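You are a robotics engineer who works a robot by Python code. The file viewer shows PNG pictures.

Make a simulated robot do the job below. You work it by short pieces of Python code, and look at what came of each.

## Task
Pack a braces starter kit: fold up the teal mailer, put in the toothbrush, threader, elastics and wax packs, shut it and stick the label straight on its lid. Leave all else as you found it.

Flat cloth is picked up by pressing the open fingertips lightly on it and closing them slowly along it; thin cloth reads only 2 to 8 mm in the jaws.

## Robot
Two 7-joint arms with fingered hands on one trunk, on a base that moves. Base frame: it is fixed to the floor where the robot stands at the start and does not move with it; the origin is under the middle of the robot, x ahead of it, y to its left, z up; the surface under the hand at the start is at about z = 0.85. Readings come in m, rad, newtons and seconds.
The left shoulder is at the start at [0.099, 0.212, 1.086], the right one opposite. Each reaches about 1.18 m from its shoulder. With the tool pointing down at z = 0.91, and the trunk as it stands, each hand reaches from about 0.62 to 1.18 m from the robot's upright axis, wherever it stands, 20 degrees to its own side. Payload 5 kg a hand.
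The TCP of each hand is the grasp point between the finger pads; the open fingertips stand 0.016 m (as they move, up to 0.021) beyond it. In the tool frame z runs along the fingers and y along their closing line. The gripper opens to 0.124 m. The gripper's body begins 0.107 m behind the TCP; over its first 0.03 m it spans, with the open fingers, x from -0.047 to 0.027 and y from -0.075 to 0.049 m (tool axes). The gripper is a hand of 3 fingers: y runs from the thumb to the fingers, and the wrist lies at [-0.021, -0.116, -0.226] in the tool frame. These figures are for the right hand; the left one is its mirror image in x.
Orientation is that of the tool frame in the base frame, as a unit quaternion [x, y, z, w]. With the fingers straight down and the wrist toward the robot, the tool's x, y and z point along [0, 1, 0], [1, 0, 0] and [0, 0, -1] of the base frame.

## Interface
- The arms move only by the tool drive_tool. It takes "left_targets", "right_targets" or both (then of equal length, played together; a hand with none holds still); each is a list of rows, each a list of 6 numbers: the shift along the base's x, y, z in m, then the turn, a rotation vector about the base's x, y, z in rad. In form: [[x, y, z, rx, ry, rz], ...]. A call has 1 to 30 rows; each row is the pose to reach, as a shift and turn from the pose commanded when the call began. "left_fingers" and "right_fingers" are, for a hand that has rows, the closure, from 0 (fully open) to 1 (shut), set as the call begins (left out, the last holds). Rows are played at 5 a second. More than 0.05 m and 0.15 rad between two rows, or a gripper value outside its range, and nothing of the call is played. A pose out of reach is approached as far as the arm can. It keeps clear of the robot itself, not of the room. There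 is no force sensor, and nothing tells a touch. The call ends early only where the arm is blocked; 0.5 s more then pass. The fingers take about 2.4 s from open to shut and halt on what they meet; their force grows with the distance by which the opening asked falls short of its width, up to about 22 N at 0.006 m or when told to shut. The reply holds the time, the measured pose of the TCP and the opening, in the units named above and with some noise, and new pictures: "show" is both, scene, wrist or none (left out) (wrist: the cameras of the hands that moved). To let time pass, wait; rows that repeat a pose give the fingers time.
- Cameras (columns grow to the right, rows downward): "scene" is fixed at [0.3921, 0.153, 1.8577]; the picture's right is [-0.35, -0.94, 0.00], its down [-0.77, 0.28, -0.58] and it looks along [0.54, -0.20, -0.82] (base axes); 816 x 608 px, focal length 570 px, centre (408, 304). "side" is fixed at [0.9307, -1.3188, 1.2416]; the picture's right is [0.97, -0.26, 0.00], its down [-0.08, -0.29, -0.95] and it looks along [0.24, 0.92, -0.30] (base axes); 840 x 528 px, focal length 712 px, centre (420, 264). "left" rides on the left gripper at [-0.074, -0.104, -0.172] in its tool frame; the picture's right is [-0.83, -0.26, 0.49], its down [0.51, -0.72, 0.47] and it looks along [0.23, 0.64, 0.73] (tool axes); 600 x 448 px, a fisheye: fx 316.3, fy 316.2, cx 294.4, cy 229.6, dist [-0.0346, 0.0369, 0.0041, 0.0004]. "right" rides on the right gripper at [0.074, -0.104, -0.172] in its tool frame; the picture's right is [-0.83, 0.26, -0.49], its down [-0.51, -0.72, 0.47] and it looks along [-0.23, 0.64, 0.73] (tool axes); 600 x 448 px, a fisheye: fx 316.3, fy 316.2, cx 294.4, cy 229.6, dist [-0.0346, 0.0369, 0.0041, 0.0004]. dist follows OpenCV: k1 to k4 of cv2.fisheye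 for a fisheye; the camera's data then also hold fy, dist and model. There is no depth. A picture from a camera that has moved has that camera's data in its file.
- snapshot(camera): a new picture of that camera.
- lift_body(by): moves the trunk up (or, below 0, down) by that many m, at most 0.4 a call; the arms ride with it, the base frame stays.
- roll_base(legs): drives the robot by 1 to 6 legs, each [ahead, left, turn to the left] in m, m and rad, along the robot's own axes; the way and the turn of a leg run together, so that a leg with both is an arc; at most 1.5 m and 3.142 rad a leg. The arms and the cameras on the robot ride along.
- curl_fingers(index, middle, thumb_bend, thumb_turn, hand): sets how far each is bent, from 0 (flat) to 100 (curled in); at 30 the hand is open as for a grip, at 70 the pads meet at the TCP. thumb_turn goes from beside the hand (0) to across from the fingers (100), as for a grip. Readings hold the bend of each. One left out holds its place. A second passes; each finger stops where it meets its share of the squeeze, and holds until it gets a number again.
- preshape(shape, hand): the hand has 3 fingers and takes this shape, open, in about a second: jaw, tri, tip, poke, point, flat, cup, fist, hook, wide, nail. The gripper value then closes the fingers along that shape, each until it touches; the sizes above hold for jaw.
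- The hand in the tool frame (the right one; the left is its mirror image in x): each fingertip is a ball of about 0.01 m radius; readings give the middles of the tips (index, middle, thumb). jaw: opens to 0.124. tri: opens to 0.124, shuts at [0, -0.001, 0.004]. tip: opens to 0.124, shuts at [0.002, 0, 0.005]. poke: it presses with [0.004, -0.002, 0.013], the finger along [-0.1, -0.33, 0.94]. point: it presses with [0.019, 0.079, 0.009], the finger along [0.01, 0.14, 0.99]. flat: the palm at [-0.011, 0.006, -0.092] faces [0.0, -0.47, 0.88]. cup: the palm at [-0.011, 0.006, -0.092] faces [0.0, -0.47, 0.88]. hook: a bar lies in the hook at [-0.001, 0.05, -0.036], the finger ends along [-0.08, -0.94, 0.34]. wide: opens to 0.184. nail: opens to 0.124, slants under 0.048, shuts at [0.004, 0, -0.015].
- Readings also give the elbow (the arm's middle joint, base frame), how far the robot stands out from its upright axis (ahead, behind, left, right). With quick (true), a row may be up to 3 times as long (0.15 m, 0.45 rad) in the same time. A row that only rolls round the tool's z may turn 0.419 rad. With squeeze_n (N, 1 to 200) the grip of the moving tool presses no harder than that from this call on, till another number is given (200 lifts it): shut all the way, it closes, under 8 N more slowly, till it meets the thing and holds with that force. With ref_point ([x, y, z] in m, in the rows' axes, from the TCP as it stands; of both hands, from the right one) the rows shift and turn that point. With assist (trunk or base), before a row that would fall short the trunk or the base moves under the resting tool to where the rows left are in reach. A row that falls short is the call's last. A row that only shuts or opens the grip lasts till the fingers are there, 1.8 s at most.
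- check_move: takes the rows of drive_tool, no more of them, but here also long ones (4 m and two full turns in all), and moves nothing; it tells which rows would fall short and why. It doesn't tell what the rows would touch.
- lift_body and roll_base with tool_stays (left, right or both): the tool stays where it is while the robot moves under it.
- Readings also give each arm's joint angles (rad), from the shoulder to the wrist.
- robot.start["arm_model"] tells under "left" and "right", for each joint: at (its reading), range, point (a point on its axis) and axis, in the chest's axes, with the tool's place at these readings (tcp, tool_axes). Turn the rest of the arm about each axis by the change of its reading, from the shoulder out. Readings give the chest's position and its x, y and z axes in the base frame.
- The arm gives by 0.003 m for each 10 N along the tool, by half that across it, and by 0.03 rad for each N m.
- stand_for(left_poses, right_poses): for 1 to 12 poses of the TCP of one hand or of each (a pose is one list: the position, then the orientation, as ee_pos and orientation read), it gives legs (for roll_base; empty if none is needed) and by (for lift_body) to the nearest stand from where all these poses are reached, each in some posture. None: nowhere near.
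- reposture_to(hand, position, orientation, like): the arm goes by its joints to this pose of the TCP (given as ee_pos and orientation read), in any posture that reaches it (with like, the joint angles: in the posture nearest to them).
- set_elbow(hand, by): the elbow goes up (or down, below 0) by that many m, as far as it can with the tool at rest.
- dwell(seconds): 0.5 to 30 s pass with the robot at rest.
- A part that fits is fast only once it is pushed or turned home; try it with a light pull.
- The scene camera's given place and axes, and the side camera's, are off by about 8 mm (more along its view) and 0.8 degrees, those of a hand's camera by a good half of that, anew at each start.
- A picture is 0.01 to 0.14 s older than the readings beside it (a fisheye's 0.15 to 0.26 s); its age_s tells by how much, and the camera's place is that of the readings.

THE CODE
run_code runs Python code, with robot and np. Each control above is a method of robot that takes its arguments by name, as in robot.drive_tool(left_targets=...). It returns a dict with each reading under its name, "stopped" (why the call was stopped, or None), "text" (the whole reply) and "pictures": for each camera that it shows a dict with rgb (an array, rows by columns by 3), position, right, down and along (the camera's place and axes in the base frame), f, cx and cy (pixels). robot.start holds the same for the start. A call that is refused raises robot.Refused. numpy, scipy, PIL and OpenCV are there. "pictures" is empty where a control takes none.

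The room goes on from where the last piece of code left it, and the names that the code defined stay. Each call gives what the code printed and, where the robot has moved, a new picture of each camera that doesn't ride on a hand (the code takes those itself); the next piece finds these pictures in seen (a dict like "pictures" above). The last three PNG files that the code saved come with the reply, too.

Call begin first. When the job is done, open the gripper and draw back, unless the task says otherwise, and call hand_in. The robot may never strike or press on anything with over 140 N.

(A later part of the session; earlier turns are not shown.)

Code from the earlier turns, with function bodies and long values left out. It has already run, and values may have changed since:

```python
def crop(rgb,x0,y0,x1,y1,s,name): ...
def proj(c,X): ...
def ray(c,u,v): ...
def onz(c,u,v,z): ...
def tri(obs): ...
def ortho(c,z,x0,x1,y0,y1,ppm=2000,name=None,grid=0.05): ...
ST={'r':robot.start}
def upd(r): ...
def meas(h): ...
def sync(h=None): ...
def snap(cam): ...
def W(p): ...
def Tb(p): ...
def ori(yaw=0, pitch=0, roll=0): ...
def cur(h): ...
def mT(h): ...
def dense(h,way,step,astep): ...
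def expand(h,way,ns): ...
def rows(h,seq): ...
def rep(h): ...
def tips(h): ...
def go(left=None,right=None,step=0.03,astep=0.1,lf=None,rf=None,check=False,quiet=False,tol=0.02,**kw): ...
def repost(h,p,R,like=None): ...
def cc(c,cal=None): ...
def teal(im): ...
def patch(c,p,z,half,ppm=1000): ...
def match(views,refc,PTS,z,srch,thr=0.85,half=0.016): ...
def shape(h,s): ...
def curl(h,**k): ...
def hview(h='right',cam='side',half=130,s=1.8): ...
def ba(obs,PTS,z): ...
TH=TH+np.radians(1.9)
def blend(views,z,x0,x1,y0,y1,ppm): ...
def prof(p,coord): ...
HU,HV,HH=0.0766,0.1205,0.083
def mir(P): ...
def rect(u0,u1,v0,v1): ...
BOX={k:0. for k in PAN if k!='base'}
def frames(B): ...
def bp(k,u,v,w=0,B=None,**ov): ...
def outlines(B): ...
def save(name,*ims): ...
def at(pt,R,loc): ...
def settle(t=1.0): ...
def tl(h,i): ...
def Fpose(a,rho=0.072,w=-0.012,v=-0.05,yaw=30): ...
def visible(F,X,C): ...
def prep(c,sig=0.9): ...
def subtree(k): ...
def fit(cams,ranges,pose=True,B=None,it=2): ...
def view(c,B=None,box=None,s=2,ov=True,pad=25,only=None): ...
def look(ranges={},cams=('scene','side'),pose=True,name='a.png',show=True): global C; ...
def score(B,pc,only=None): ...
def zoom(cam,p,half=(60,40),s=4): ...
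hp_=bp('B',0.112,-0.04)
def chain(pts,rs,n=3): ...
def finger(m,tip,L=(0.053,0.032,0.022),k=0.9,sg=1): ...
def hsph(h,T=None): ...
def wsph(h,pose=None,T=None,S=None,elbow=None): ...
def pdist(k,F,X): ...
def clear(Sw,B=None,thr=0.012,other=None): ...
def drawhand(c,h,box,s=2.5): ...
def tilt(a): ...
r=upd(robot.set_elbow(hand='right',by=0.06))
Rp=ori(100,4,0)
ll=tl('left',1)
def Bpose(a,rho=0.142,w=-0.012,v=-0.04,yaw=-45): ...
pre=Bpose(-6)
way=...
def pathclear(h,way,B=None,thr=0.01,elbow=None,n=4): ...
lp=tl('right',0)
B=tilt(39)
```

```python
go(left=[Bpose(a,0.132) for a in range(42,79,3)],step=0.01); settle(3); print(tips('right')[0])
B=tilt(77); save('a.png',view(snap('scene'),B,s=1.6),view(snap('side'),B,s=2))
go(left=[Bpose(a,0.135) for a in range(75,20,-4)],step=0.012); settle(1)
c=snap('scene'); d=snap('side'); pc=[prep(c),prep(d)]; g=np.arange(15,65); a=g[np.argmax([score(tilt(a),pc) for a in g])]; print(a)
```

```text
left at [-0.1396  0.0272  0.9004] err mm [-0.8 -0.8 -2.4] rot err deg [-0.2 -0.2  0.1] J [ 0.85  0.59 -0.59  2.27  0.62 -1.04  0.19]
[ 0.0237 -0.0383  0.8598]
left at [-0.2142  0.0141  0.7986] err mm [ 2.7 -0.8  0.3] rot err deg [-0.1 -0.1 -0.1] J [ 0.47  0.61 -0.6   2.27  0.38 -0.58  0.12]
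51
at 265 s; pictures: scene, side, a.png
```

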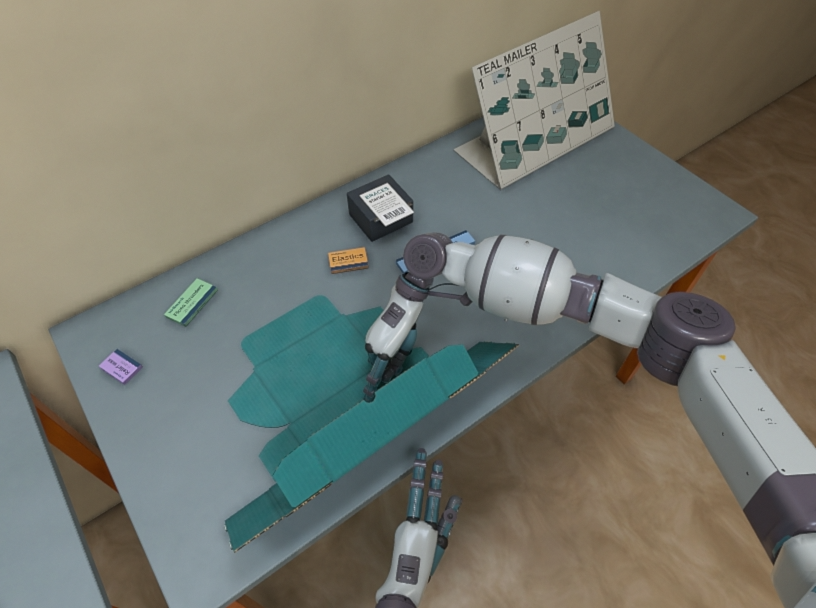

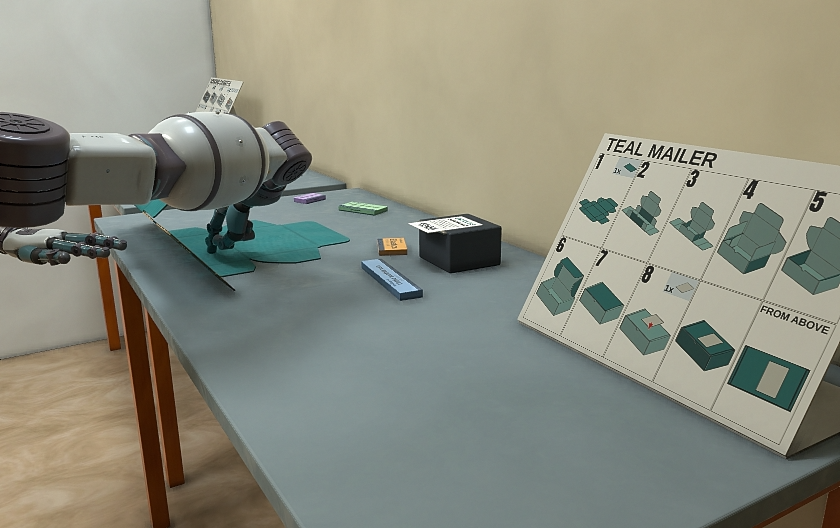

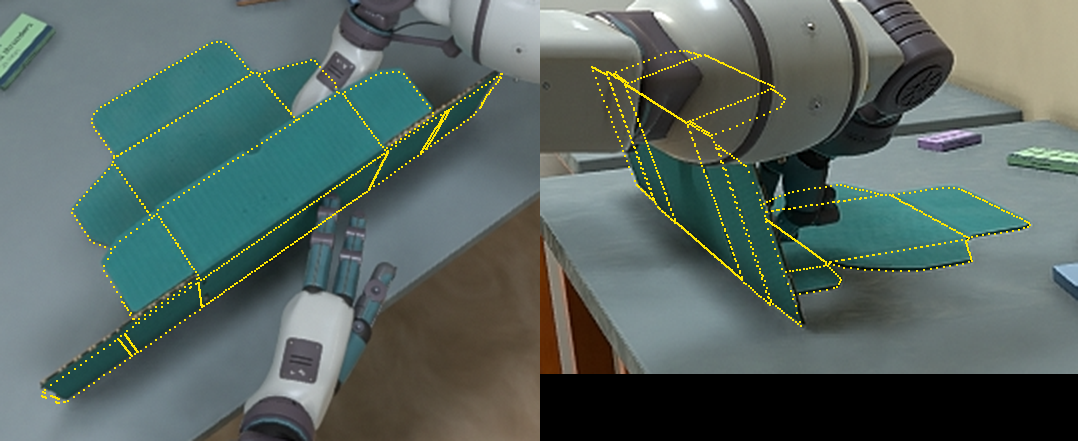

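```python
Bt=tilt(51)
way=[at(hp_+[0.005,0,0.03],Rp,lp),at(hp_+[0.04,-0.10,0.10],Rp,lp),at([0.08,-0.25,1.10],ori(70,4,0),lp),at([0.1,-0.33,1.12],ori(20,4,0),lp)]
pathclear('right',way,Bt,0.015)
go(right=way,step=0.02)
Rl=ori(-18,30,0); c0=bp('base',HU-0.067,0.012,-0.012,B=Bt); print(c0)
way=[at(c0+[-0.03,0,0],Rl,ll),at(c0,Rl,ll)]
pathclear('left',way,Bt)
go(left=way,step=0.015); print(tips('left'))
go(left=at(c0+[0.07,0,0],Rl,ll),step=0.005)
go(left=at(c0+[0.0,0,0.0],Rl,ll),step=0.015,quiet=True); settle(0.5)
Bt['u']+=0.07
fit([snap('scene'),snap('side')],{'u':(Bt['u']-0.02,Bt['u']+0.02),'yaw':(-6,6),'F':(80,100)},B=Bt)
save('a.png',view(snap('scene'),Bt,s=1.6),view(snap('side'),Bt,s=2))
```

```text
0 0 index-B:-2 index-TABLE:0
0 1 index-B:5 index-TABLE:7
0 2 index-B:12 index-TABLE:14
right at [ 0.0326 -0.3759  1.1117] err mm [-1.2 -1.2 -2.8] rot err deg [ 0.1 -0.2  0.1] J [ 2.08  1.2  -1.38  1.69  1.5  -1.06  0.15]
[-0.0635  0.0126  0.8965]
1 2 middle-base:7
1 3 middle-base:1
left at [-0.1633  0.028   0.8104] err mm [ 1.9 -1.8  0.1] rot err deg [0.1 0.1 0.1] J [ 0.4   0.23 -0.49  2.28 -0.16 -0.96  0.32]
[[-0.0842 -0.0143  0.8916]
 [-0.0619  0.0114  0.8959]
 [-0.1501 -0.0299  0.8951]]
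left at [-0.0953  0.0302  0.8103] err mm [-0.1  0.4 -0. ] rot err deg [0.1 0.1 0.1] J [ 0.53  0.22 -0.47  2.16 -0.08 -0.96  0.31]
{'F': 83.0, 'B': 51.0, 'u': 0.011, 'v': -0.0004, 'yaw': -2.4, 'dz': 0.0595, 'ry': 51.0}
at 280 s; pictures: scene, side, a.png
```

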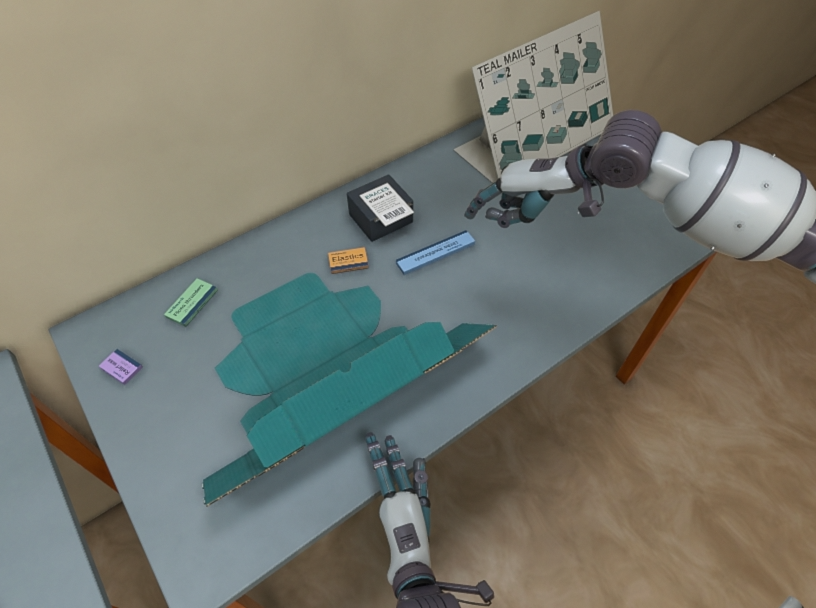

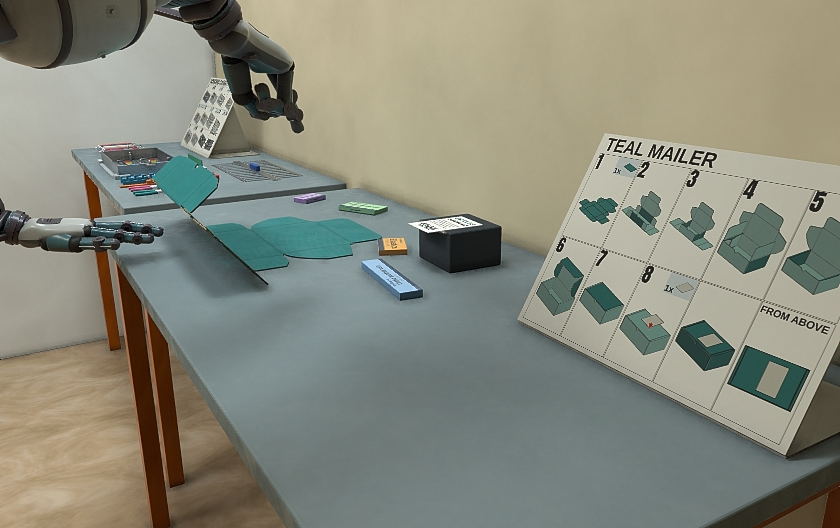

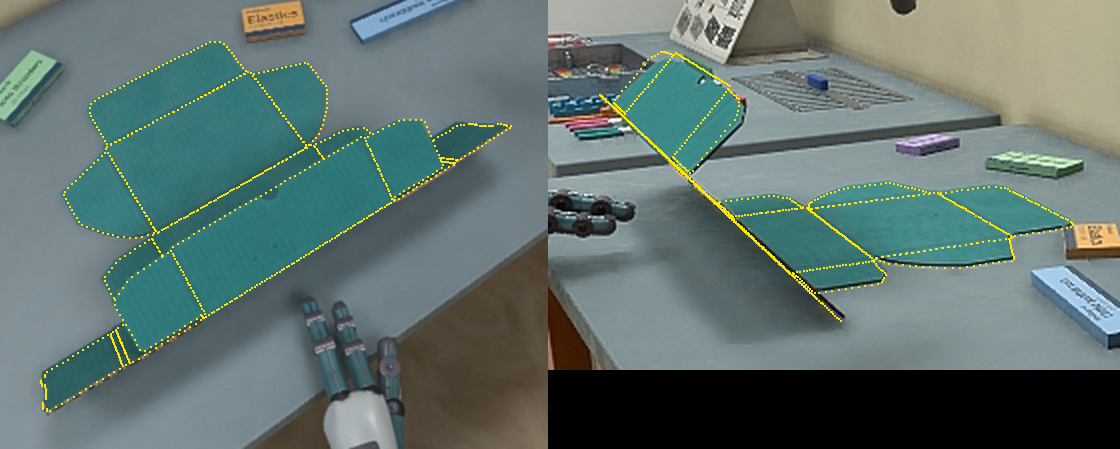

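```python
h0=bp('base',HU,0,B=Bt); yw=np.radians(Bt['yaw']); BOX.update(u=h0[0]-HU*np.cos(yw),v=h0[1]-HU*np.sin(yw),yaw=Bt['yaw'],F=88.,B=51.)
def tilt(a,Bang=None):
    B={**BOX,'ry':a,'B':a if Bang is None else Bang}; h0=bp('base',HU,0); h1=bp('base',HU,0,B=B)
    B['u']+=h0[0]-h1[0]; B['v']+=h0[1]-h1[1]; B['dz']=h0[2]-h1[2]; return B
way=[at([-0.17,0.08,0.91],ori(-30,25,0),ll),at([-0.15,0.26,1.0],ori(-30,10,0),ll),([-0.05,0.30,1.05],ori(0,0,0))]
pathclear('left',way,Bt); go(left=way,check=True)
go(left=way)
shape('left','jaw'); go(left=(cur('left')[0],None),lf=0.2,quiet=True); settle(1); print(ST['r']['left_fingertips'])
lt=tl('left',2)
def Hpose(t,w=0.012): return at(bp('iL',-0.052,0.262,w,B=tilt(t,51)),ori(BOX['yaw'],0.5,0),lt)
way=[Hpose(51,0.06),Hpose(51,0.02)]
for t in(51,30,10,0): print(t,clear(wsph('left',Hpose(t)),tilt(t,51)))
go(left=way,step=0.02,quiet=True)
go(left=[Hpose(t) for t in range(51,-1,-3)],step=0.01,quiet=True)
go(left=Hpose(0,0.006),step=0.004); settle(0.5); print(tips('left'))
look({'B':(30,60),'F':(78,100)})
```

```text
left hand would fall short: row 5, 6, 7, 8, 9, 10, 11, 12, 13, 14, 15, 16, 17 (row 5: joint 4 at its end (1 is at the shoulder); short by 0.012 m and 0.017 rad; another posture of the arm reaches the last pose; with assist the robot looks for a place from which the rows are in reach)
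left fingertips at the last pose, as now bent (base frame): [[0.815, 0.385, 1.076], [0.819, 0.419, 1.073], [0.779, 0.337, 1.107]]
left at [-0.2604  0.1125  0.8296] err mm [-210.4 -187.5 -220.4] rot err deg [ -6.2 -25.1 -28.2] J [ 0.25  0.58 -0.36  2.51  0.19 -0.94  0.29]
Traceback (most recent call last):
  File "code34", line 8, in <module>
    go(left=way)
    ~~^^^^^^^^^^
  File "code6", line 29, in go
    raise RuntimeError('stopped or short')
RuntimeError: stopped or short
at 281 s; pictures: scene, side
```

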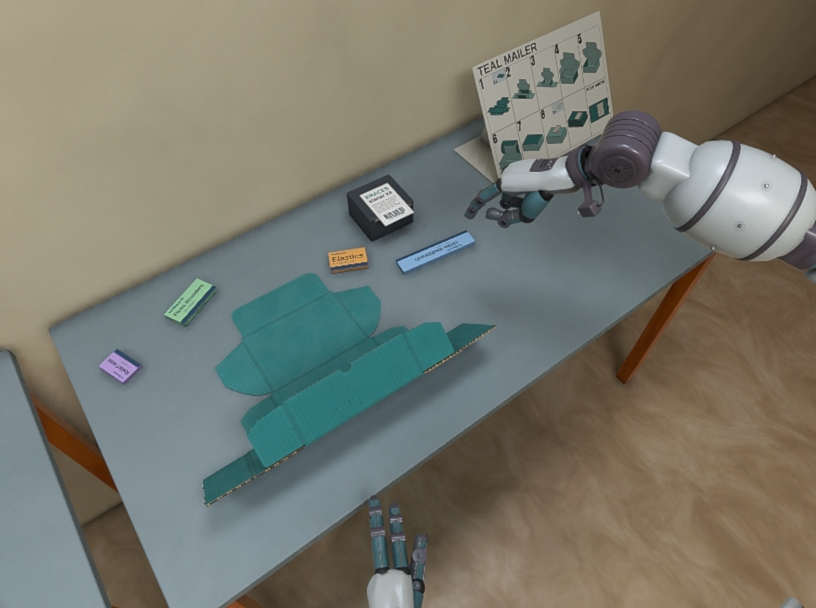

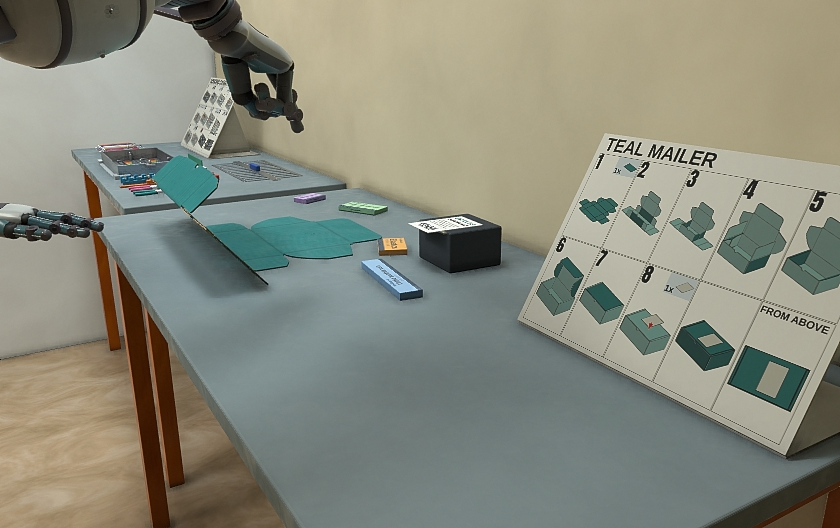

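```python
_go=go
def go(left=None,right=None,check=False,nochk=False,**kw):
    if check: return _go(left,right,check=True,**kw)
    if not nochk:
        import io,contextlib
        with contextlib.redirect_stdout(io.StringIO()):
            r=_go(left,right,check=True,**{k:v for k,v in kw.items() if k in('step','astep')})
        if 'every row is in reach' not in r['text']: print(r['text']); raise RuntimeError('not in reach; nothing moved')
    return _go(left,right,**kw)
def roll(a,l=0,t=0,stay='both'):
    k=dict(tool_stays=stay) if stay else {}
    r=upd(robot.roll_base(legs=[[a,l,t]],**k)); print('robot at',Tb([*r['robot x, y, heading'][:2],0])[:2],np.degrees(r['robot x, y, heading'][2]-TH)); sync()
roll(-0.10)
way=[at([-0.15,0.26,1.0],ori(-30,10,0),ll),([-0.05,0.30,1.07],ori(0,0,0))]
pathclear('left',way,Bt)
go(left=way)
shape('left','jaw'); go(left=(cur('left')[0],None),lf=0.2,quiet=True); settle(1); print(ST['r']['left_fingertips'])
lt=tl('left',2)
def Hpose(t,w=0.012): return at(bp('iL',-0.052,0.262,w,B=tilt(t,51)),ori(BOX['yaw'],0.5,0),lt)
way=[Hpose(51,0.06),Hpose(51,0.02)]
for t in(51,30,10,0): print(t,clear(wsph('left',Hpose(t)),tilt(t,51)))
go(left=way,step=0.02,quiet=True)
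go(left=[Hpose(t) for t in range(51,-1,-3)],step=0.01,quiet=True)
go(left=Hpose(0,0.006),step=0.004); settle(0.5); print(tips('left'))
look({'B':(30,60),'F':(78,100)})
```

```text
robot at [-0.8565  0.0353] -0.3415197207192083
left at [-0.0527  0.3014  1.0679] err mm [-2.7  1.4 -2.1] rot err deg [ 0.   0.  -0.2] J [ 1.42  0.68 -0.49  1.83  0.74 -1.72  0.55]
left jaw [30.0, 27.0, 20.0, 91.0] [[-0.0086, 0.0721, 0.0029], [0.0164, 0.0778, 0.0039], [-0.0121, -0.0626, 0.005]] 0.1181
[[-0.0089, 0.059, 0.0042], [0.0159, 0.0592, 0.0051], [0.0005, -0.0615, 0.0042]]
51 thumb-iL:0
30 thumb-iL:0
10 thumb-iL:0
0 middle-iL:1 thumb-iL:1 index-iL:2 middle-TABLE:3 thumb-TABLE:3 index-TABLE:4
left at [0.0044 0.2624 0.8666] err mm [1.4 0.8 3.9] rot err deg [ 0.2  0.3 -0.1] J [ 1.23  0.58 -0.59  1.63  0.56 -1.38  0.5 ]
[[ 0.063   0.2508  0.8624]
 [ 0.0643  0.2756  0.8616]
 [-0.0559  0.2645  0.8623]]
{'F': 89.0, 'B': 44.0, 'u': -0.0198, 'v': 0.0002, 'yaw': -2.0}
at 299 s; pictures: scene, side, a.png
```

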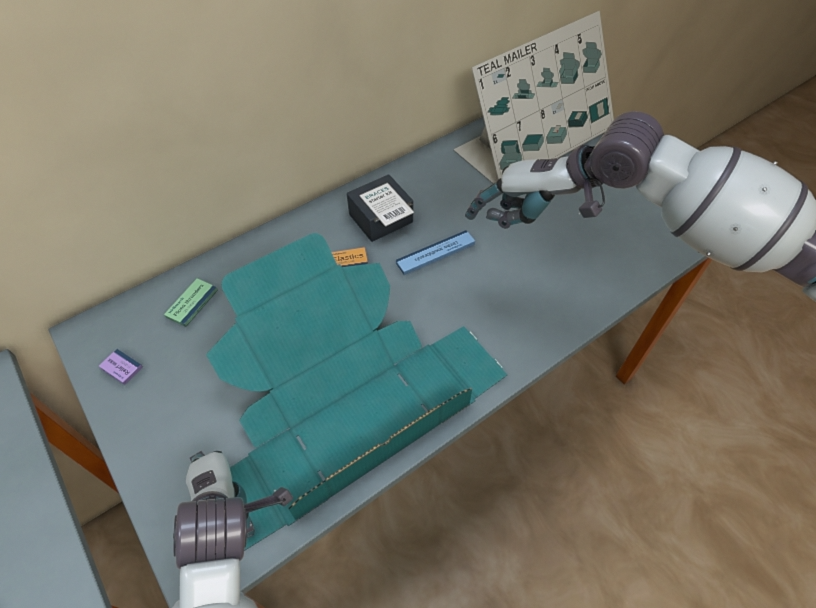

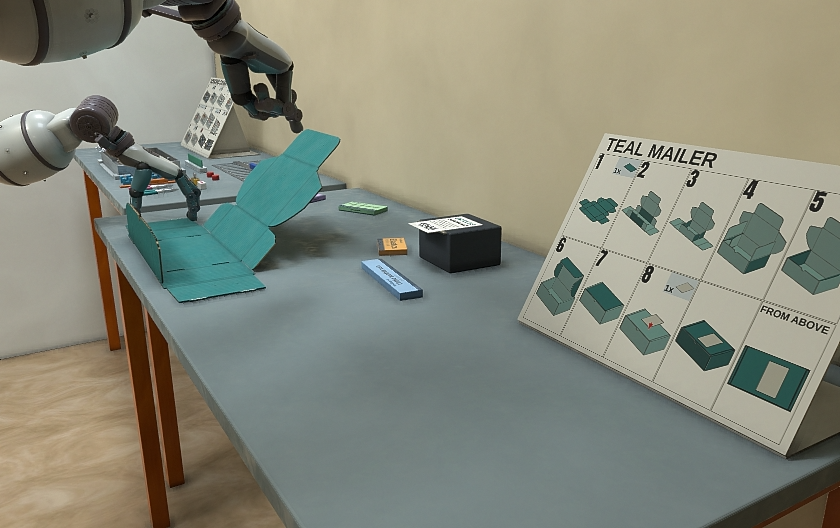

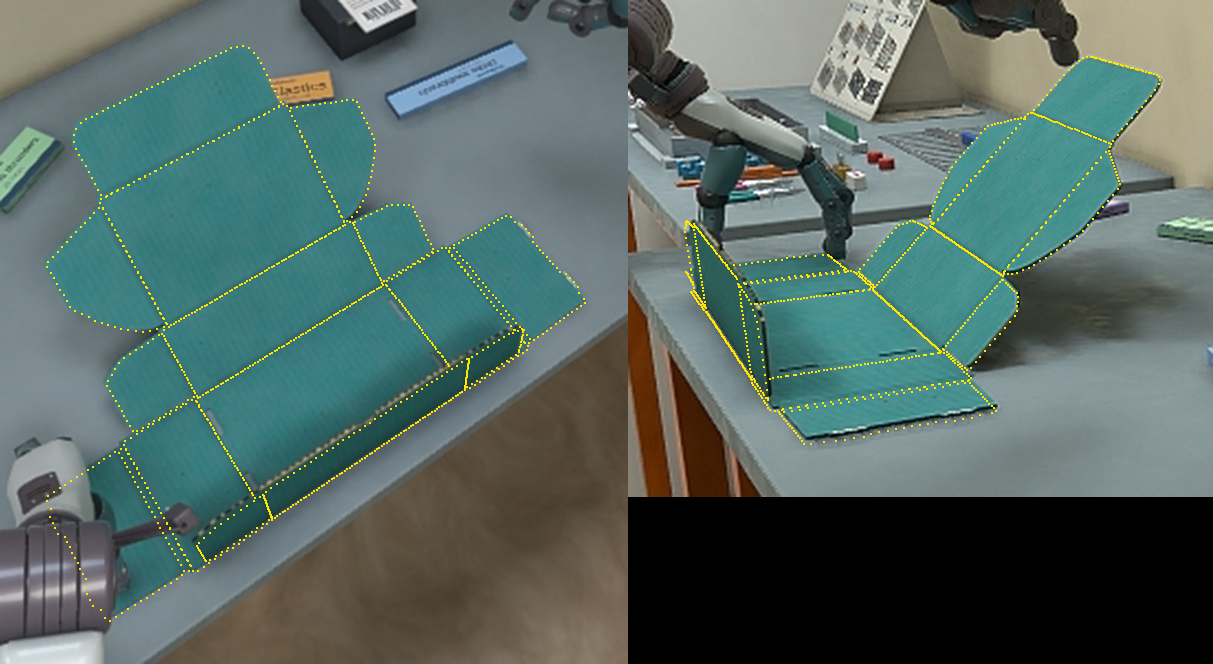

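```python
def hold(h,k,u,v,yaw,dz=0.006,f=None,high=0.03):
    R=ori(BOX['yaw']+yaw,0.5,0); p=bp(k,u,v); p[2]=0.8675
    go(**{h:(p+[0,0,high],R)},step=0.02,quiet=True,**({h[0]+'f':f} if f is not None else {}))
    if f is not None: settle(0.7)
    go(**{h:(p-[0,0,dz],R)},step=0.006); settle(0.5); print(tips(h))
go(left=(cur('left')[0]+[0,0,0.015],None),step=0.005,quiet=True)
hold('left','iL',0.0,0.262,0,f=0.3,high=0.012,dz=0.007)
shape('right','jaw'); settle(0.5); curl('right',index=56,middle=56,thumb_bend=20); settle(1.5); print(ST['r']['right_fingertips'])
look({'B':(30,60)},show=False)
lm=(tl('right',0)+tl('right',1))/2; B0=BOX['B']
def Lstate(b):
    l=np.clip(0.73*(b-B0),0,22); return {**BOX,'B':b,'lid':l,'T':l/3}
def Lpose(b,w=-0.012,uf=0.372):
    return at(bp('T',uf,0,w,B=Lstate(b)),ori(BOX['yaw'],np.interp(b,[44,75,120],[35,20,10]),0),lm)
for b in(B0,50,60,75,90,105,121): print(b,clear(wsph('right',Lpose(b)),Lstate(b),other=wsph('left')),'|',clear(wsph('left'),Lstate(b),0.02).replace('iL','').count('-w'))
p,R=Lpose(B0)
wayin=[(p+[-0.1,-0.2,0.12],R),(p+[0.04,0,0.08],R),(p+[0.04,0,-0.005],R),(p+[0.01,0,-0.005],R)]
pathclear('right',wayin); go(right=wayin+[Lpose(b) for b in(60,75,90,105,121)],check=True)
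```

```text
left at [-0.0094  0.2623  0.8685] err mm [1.3 0.3 8. ] rot err deg [ 0.1 -0.  -0.1] J [ 1.22  0.6  -0.6   1.67  0.56 -1.39  0.52]
[[ 0.0434  0.2515  0.8638]
 [ 0.0438  0.2763  0.8639]
 [-0.0632  0.2639  0.8643]]
right jaw [30.0, 38.0, 33.0, 96.0] [[0.0091, 0.0703, 0.0035], [-0.0148, 0.0602, 0.004], [0.0022, -0.0672, 0.0042]] 0.1128
right {'index': 56, 'middle': 56, 'thumb_bend': 20} [47.0, 56.0, 29.0, 98.0] [[0.0089, 0.0419, 0.0079], [-0.0163, 0.0312, 0.0046], [-0.0008, -0.0815, -0.0012]]
[[0.008, 0.0312, 0.0052], [-0.0163, 0.0312, 0.0046], [-0.0008, -0.0815, -0.0012]]
{'F': 89.0, 'B': 44.0, 'u': -0.0197, 'v': -0.0002, 'yaw': -2.0}
44.0 index-T:-6 middle-T:-4 thumb-lid:0 | 0
50 index-T:-3 middle-T:0 | 0
60 middle-T:0 index-T:1 | 0
75 middle-T:0 index-T:1 | 0
90 index-T:0 middle-T:1 | 0
105 index-T:0 middle-T:1 | 0
121 index-T:0 middle-T:1 | 0
2 1 thumb-T:-1 thumb-lid:2
2 2 thumb-lid:-9 thumb-T:-5
2 3 thumb-lid:-12 thumb-T:6
3 0 thumb-lid:-13
3 1 thumb-lid:-10
3 2 thumb-lid:-9 index-T:9
3 3 thumb-lid:-10 index-T:2 middle-T:6
every row is in reach
right fingertips at the last pose, as now bent (base frame): [[0.682, 0.065, 1.054], [0.688, 0.041, 1.054], [0.576, 0.027, 1.041]]
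at 308 s; pictures: scene, side
```

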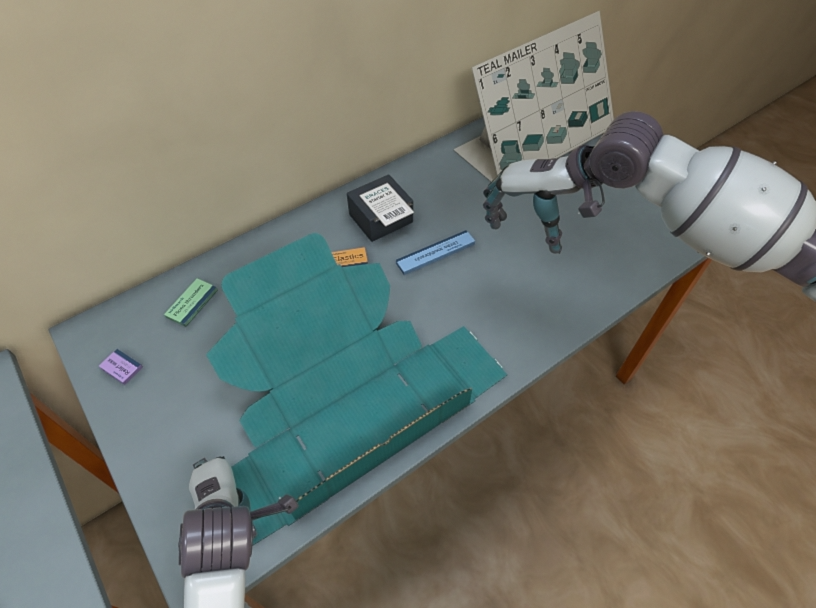

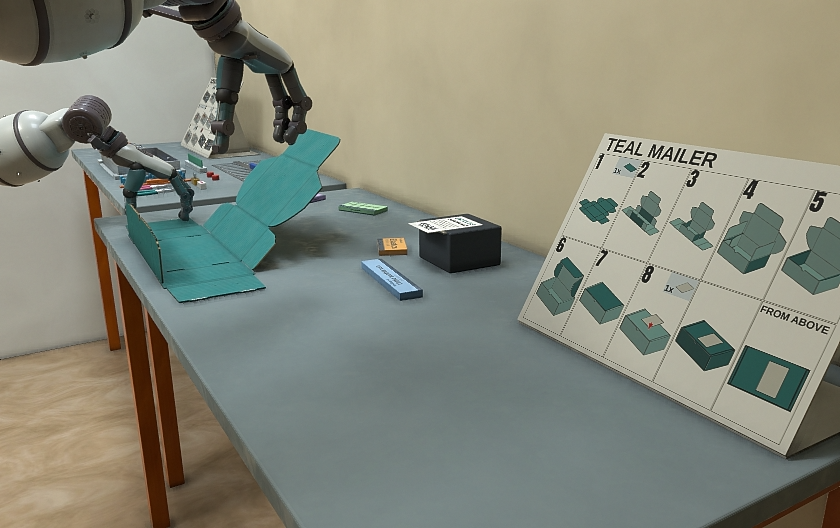

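```python
def Lpose(b,w=-0.012,uf=0.374):
    return at(bp('T',uf,0,w,B=Lstate(b)),ori(BOX['yaw'],np.interp(b,[44,75,120],[14,14,10]),0),lm)
p,R=Lpose(B0)
wayin=[(p+[-0.1,-0.2,0.14],R),(p+[0.03,0,0.08],R),(p+[0.03,0,-0.002],R),(p+[0.012,0,0],R)]
pathclear('right',wayin)
go(right=wayin,step=0.025)
go(right=[Lpose(b) for b in np.arange(B0,101,2)],step=0.02); settle(0.5)
BOX.update(Lstate(100))
look({'B':(80,115),'lid':(0,40),'T':(0,20)})
```

```text
3 3 index-T:9 middle-T:9
right at [ 0.2611 -0.008   1.0481] err mm [ 1.4 -2.7  0.9] rot err deg [-0.1 -0.3 -0.1] J [ 2.06  0.14 -1.55  0.68  0.98 -0.86  0.77]
right at [-0.0995  0.0051  1.1162] err mm [ 0.5 -1.7 -0.5] rot err deg [ 0.1 -0.2 -0. ] J [ 2.23  0.64 -1.58  2.    0.89 -1.46  1.44]
{'F': 89.0, 'B': 113.0, 'lid': 6.0, 'T': 1.0, 'u': -0.021, 'v': 0.003, 'yaw': -2.1}
at 321 s; pictures: scene, side, a.png
```

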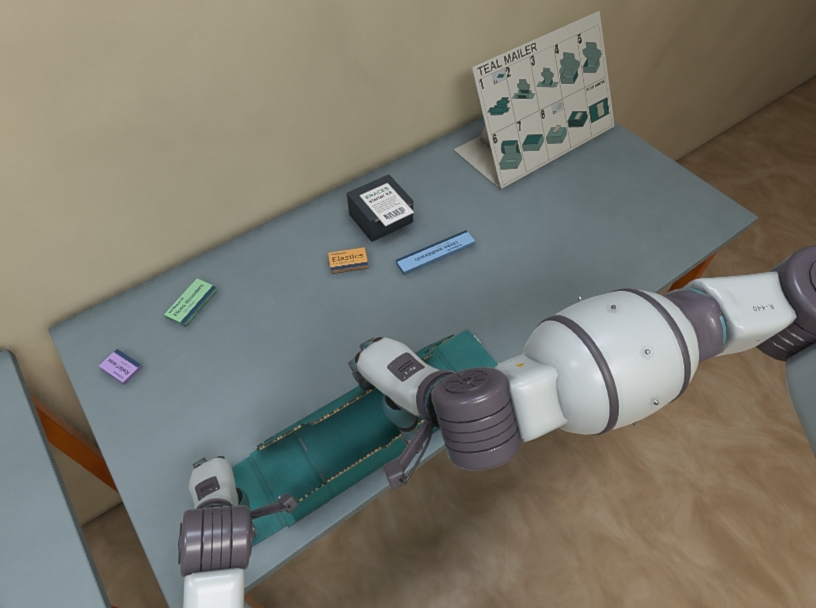

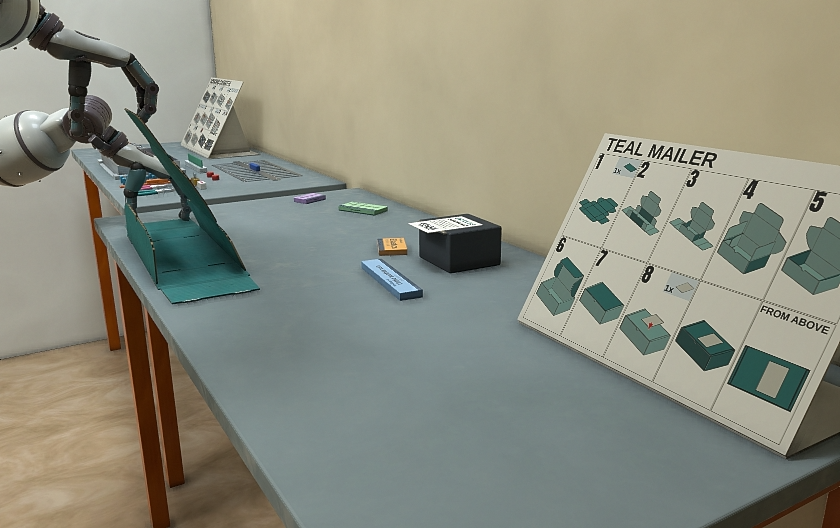

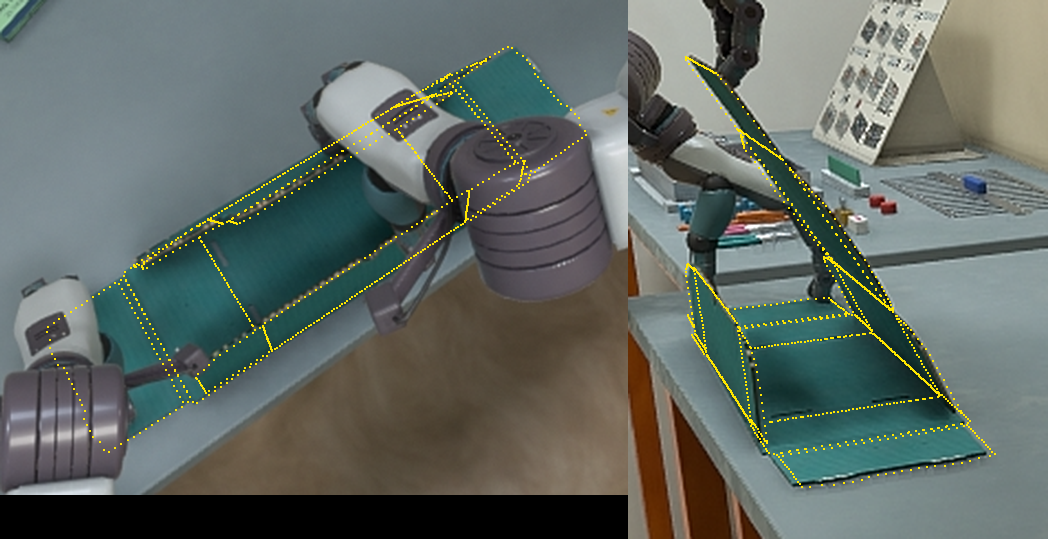

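```python
go(right=[Lpose(b) for b in np.arange(98,59,-3)],step=0.02); settle(1.0)
BOX.update(B=85,lid=0,T=0)
look({'yaw':(-7,1),'u':(-0.035,-0.01),'B':(70,100),'lid':(-5,15),'T':(-5,10),'F':(80,100)})
```

```text
right at [0.1245 0.0017 1.1289] err mm [-0.6  0.1  0.3] rot err deg [-0.1  0.2  0.2] J [ 2.19  0.42 -1.58  1.34  0.91 -1.16  1.09]
{'F': 89.0, 'B': 75.0, 'lid': 2.0, 'T': -5.0, 'u': -0.0242, 'v': 0.0028, 'yaw': -3.0}
at 326 s; pictures: scene, side, a.png
```

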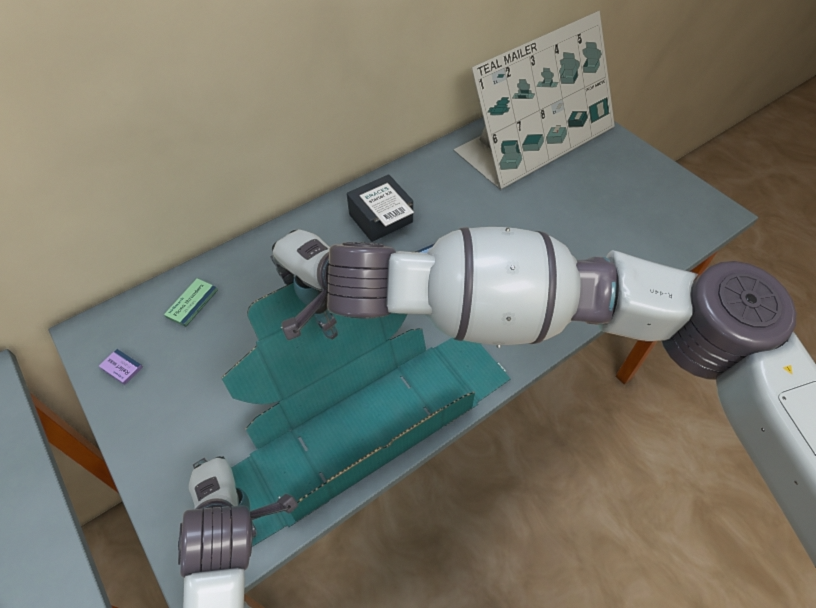

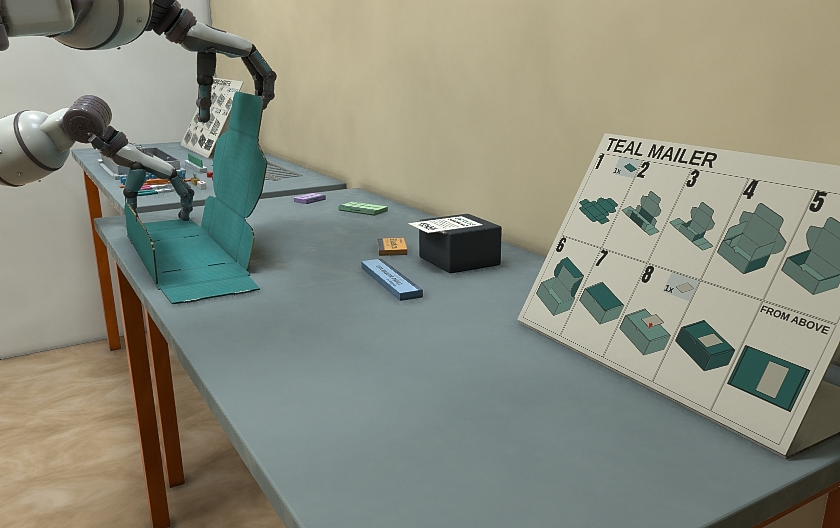

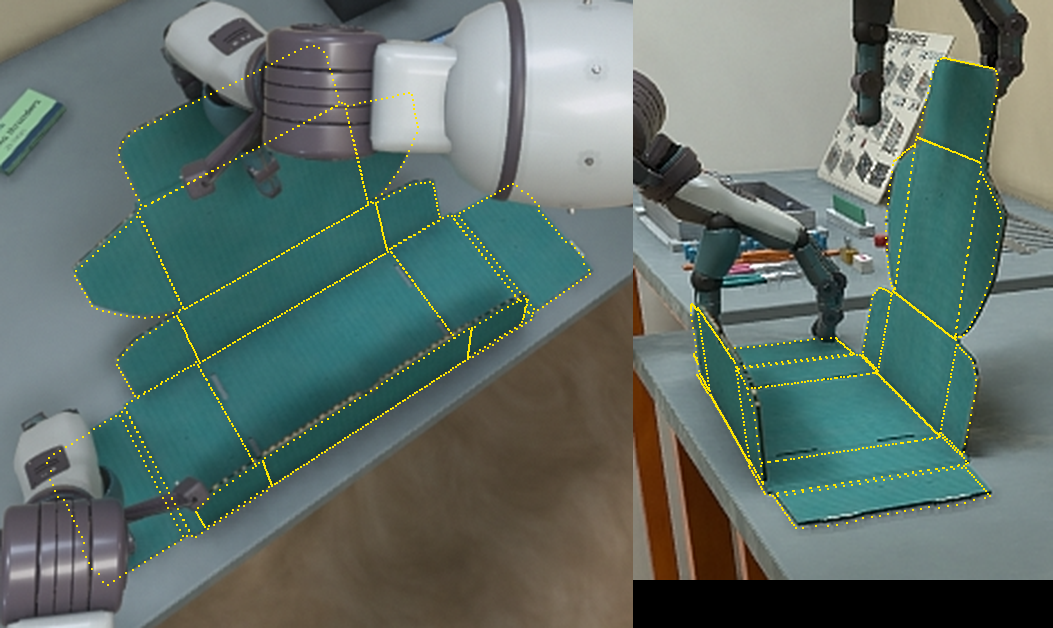

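```python
BOX.update(lid=0,T=0)
def Lstate(b):
    l=np.clip(0.25*(b-75),0,6); return {**BOX,'B':b,'lid':l,'T':l/4}
go(right=[Lpose(b,uf=0.368) for b in np.arange(72,129,2)],step=0.02); settle(4)
BOX.update(Lstate(128))
look({'B':(115,135),'lid':(0,15)},show=False)
go(right=[Lpose(b,uf=0.368) for b in np.arange(126,76,-1.5)],step=0.02); settle(1.0)
BOX.update(B=90,lid=0,T=0)
look({'B':(75,105),'lid':(-3,10)})
```

```text
right at [-0.1674  0.0126  1.0753] err mm [-0.1 -2.   1.1] rot err deg [ 0.1 -0.2  0. ] J [ 2.19  0.65 -1.59  2.16  0.86 -1.55  1.57]
{'F': 89.0, 'B': 124.0, 'lid': 10.0, 'T': 1.5, 'u': -0.0249, 'v': 0.0028, 'yaw': -3.1}
right at [ 0.0987 -0.0015  1.1293] err mm [ 0.1 -1.7 -1. ] rot err deg [-0.2  0.2  0.2] J [ 2.19  0.46 -1.57  1.44  0.89 -1.21  1.14]
{'F': 89.0, 'B': 93.0, 'lid': -1.0, 'u': -0.025, 'v': 0.0031, 'yaw': -3.0}
at 346 s; pictures: scene, side, a.png
```

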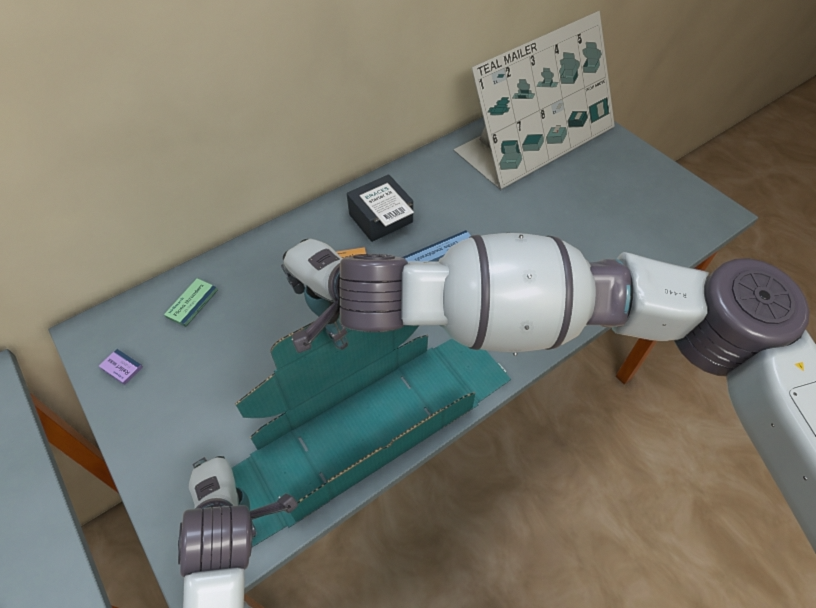

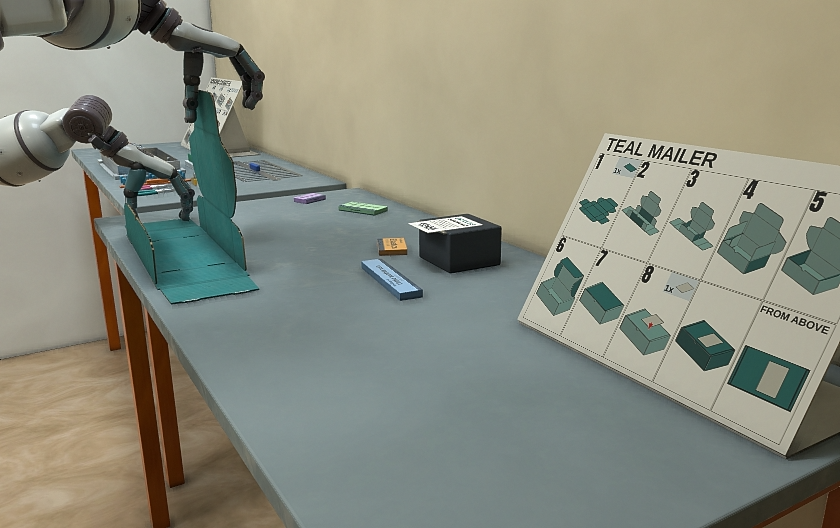

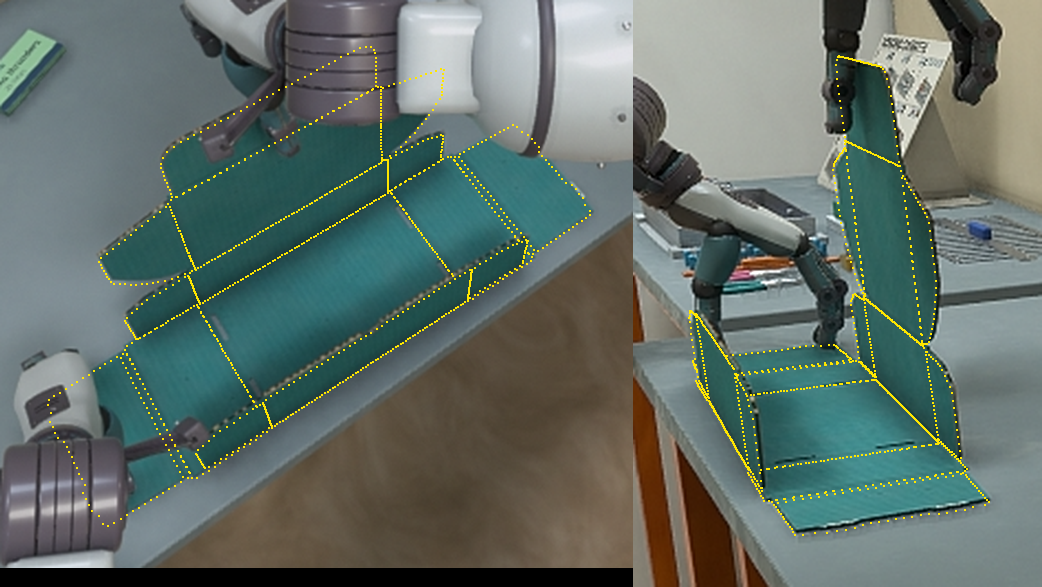

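```python
p,R=cur('right')
go(right=[(p+[0.015,0,0.07],None),([0.02,-0.36,1.15],ori(30,5,0))],step=0.03,quiet=True)
shape('right','point')
go(left=[(cur('left')[0]+[0,0,0.02],None),([-0.04,0.27,1.0],ori(-30,0,0)),([-0.045,0.10,1.0],ori(-90,0,0))],step=0.03,quiet=True)
R=ori(BOX['yaw']-90,0.5,0); p=bp('base',-0.02,0.03); p[2]=0.8675
pathclear('left',[(p+[0,0,0.1],R),(p+[0,0,0.02],R)])
go(left=(p+[0,0,0.1],R),lf=0.1,quiet=True)
hold('left','base',-0.02,0.03,-90,dz=0.007)
look({'B':(80,100),'F':(80,100)},show=False)
lp=tl('right',0); print(lp)
def Epose(k,a,h,yaw,pitch=12,z=0.034,rho=0.056,w=-0.012):
    s=1 if k[2]=='L' else -1; f=1 if k[1]=='B' else -1
    return at(bp(k,f*(HU+z),s*(0.1173+rho),w,**{k:a}),ori(BOX['yaw']-s*yaw,pitch,0),tl(h,0))
for k,ys in(('eBR',(90,75,60)),('eFR',(75,90,60))):
    for y in ys:
        print(k,y,[clear(wsph('right',Epose(k,a,'right',y)),{**BOX,k:a},0.008,wsph('left')) for a in(-10,30,60,90,125)])
```

```text
right point [26.0, 97.0, 98.0, 59.0] [[0.0188, 0.0802, -0.0006], [-0.0138, -0.0088, -0.0632], [0.0234, 0.0404, -0.0332]] 0.0
left at [-0.0438  0.0334  0.8668] err mm [-0.4 -0.7  6.3] rot err deg [-0.6 -0.3  0.1] J [ 1.44  0.31 -0.74  1.27  1.35 -1.5  -0.96]
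[[-0.0559 -0.0317  0.8634]
 [-0.0318 -0.0331  0.8652]
 [-0.0411  0.1     0.8612]]
{'F': 88.0, 'B': 93.0, 'lid': -1.0, 'u': -0.0244, 'v': 0.0032, 'yaw': -3.1}
[ 0.0189  0.0779 -0.0001]
eBR 90 ['index-eBR:0', 'index-eBR:-1', 'index-eBR:-4', 'index-eBR:-5', 'palm-wR:-7 index-eBR:-6 middle-wR:1']
eBR 75 ['index-eBR:0', 'index-eBR:0', 'index-eBR:-3', 'index-eBR:-5', 'index-eBR:-6']
eBR 60 ['index-eBR:0', 'index-eBR:1', 'index-eBR:-2', 'index-eBR:-4', 'index-eBR:-6']
eFR 75 ['index-eFR:-4', 'index-eFR:-5', 'index-eFR:-6', 'index-eFR:-5', 'index-eFR:-2']
eFR 90 ['index-eFR:-5', 'index-eFR:-5', 'index-eFR:-6', 'index-eFR:-5', 'index-eFR:-3']
eFR 60 ['index-eFR:-4', 'index-eFR:-6', 'index-eFR:-6', 'index-eFR:-4', 'index-eFR:-1']
at 360 s; pictures: scene, side
```

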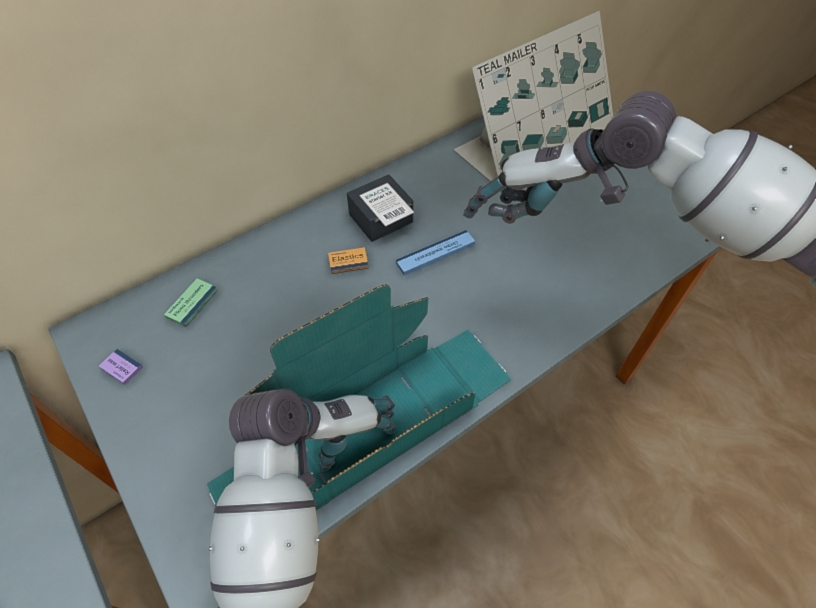

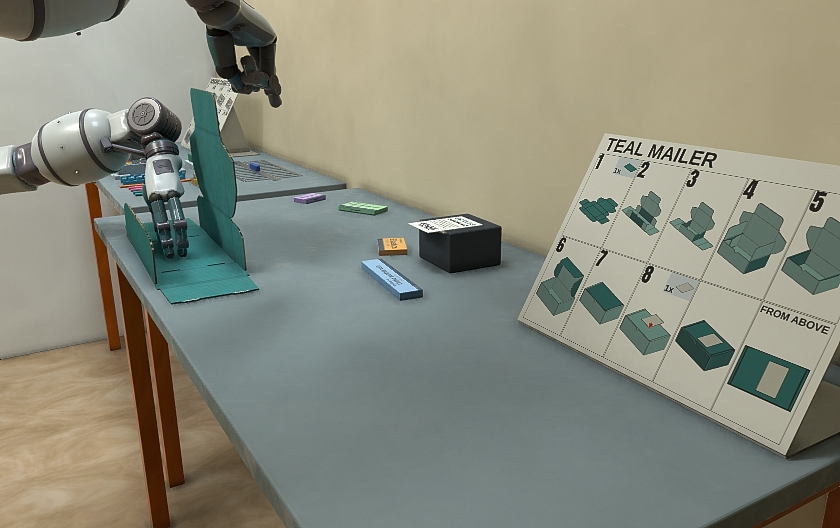

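```python
def ear(k,h,yaw,amax=126,a0=-12,pitch=22,pre=True):
    s=1 if k[2]=='L' else -1; o='left' if h=='right' else 'right'
    yy=(lambda a:yaw) if np.isscalar(yaw) else (lambda a:np.interp(a,[0,120],yaw))
    E=lambda a,**kw:Epose(k,a,h,yy(a),pitch,**kw)
    p,R=E(a0); way=[(p+[0,s*0.05,0.10],R),(p+[0,s*0.03,0.0],R),(p,R)] if pre else [(p,R)]
    print('in:'); pathclear(h,way,thr=0.006)
    print([clear(wsph(h,E(a)),{**BOX,k:a},0.006,wsph(o)) for a in(0,45,90,amax)])
    go(**{h:way},step=0.025,quiet=True)
    go(**{h:[E(a) for a in np.linspace(a0,amax,26)]},step=0.012); settle(2)
    B={**BOX,k:amax}; fit([snap('scene'),snap('side')],{k:(amax-25,amax+10)},B=B,pose=False)
    go(**{h:[E(a) for a in np.linspace(amax,66,10)]},step=0.012,quiet=True); settle(0.5)
ear('eFR','right',70)
BOX['eFR']=90
look({'eFR':(60,115),'F':(80,100)},cams=('scene','side','left'))
```

```text
in:
['index-eFR:-3', 'index-eFR:-2', 'index-eFR:-1', 'index-eFR:0']
right at [-0.0648 -0.1687  0.8583] err mm [ 1.  -5.5 -0.2] rot err deg [ 0.4 -0.2 -0.4] J [ 1.6   0.96 -1.32  1.52  2.22 -0.7  -1.12]
{'F': 88.0, 'B': 93.0, 'lid': -1.0, 'eFR': 122.0, 'u': -0.0244, 'v': 0.0032, 'yaw': -3.1}
{'F': 90.0, 'B': 93.0, 'lid': -1.0, 'eFR': 64.0, 'u': -0.0234, 'v': 0.0046, 'yaw': -3.6}
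at 375 s; pictures: scene, side, a.png
```

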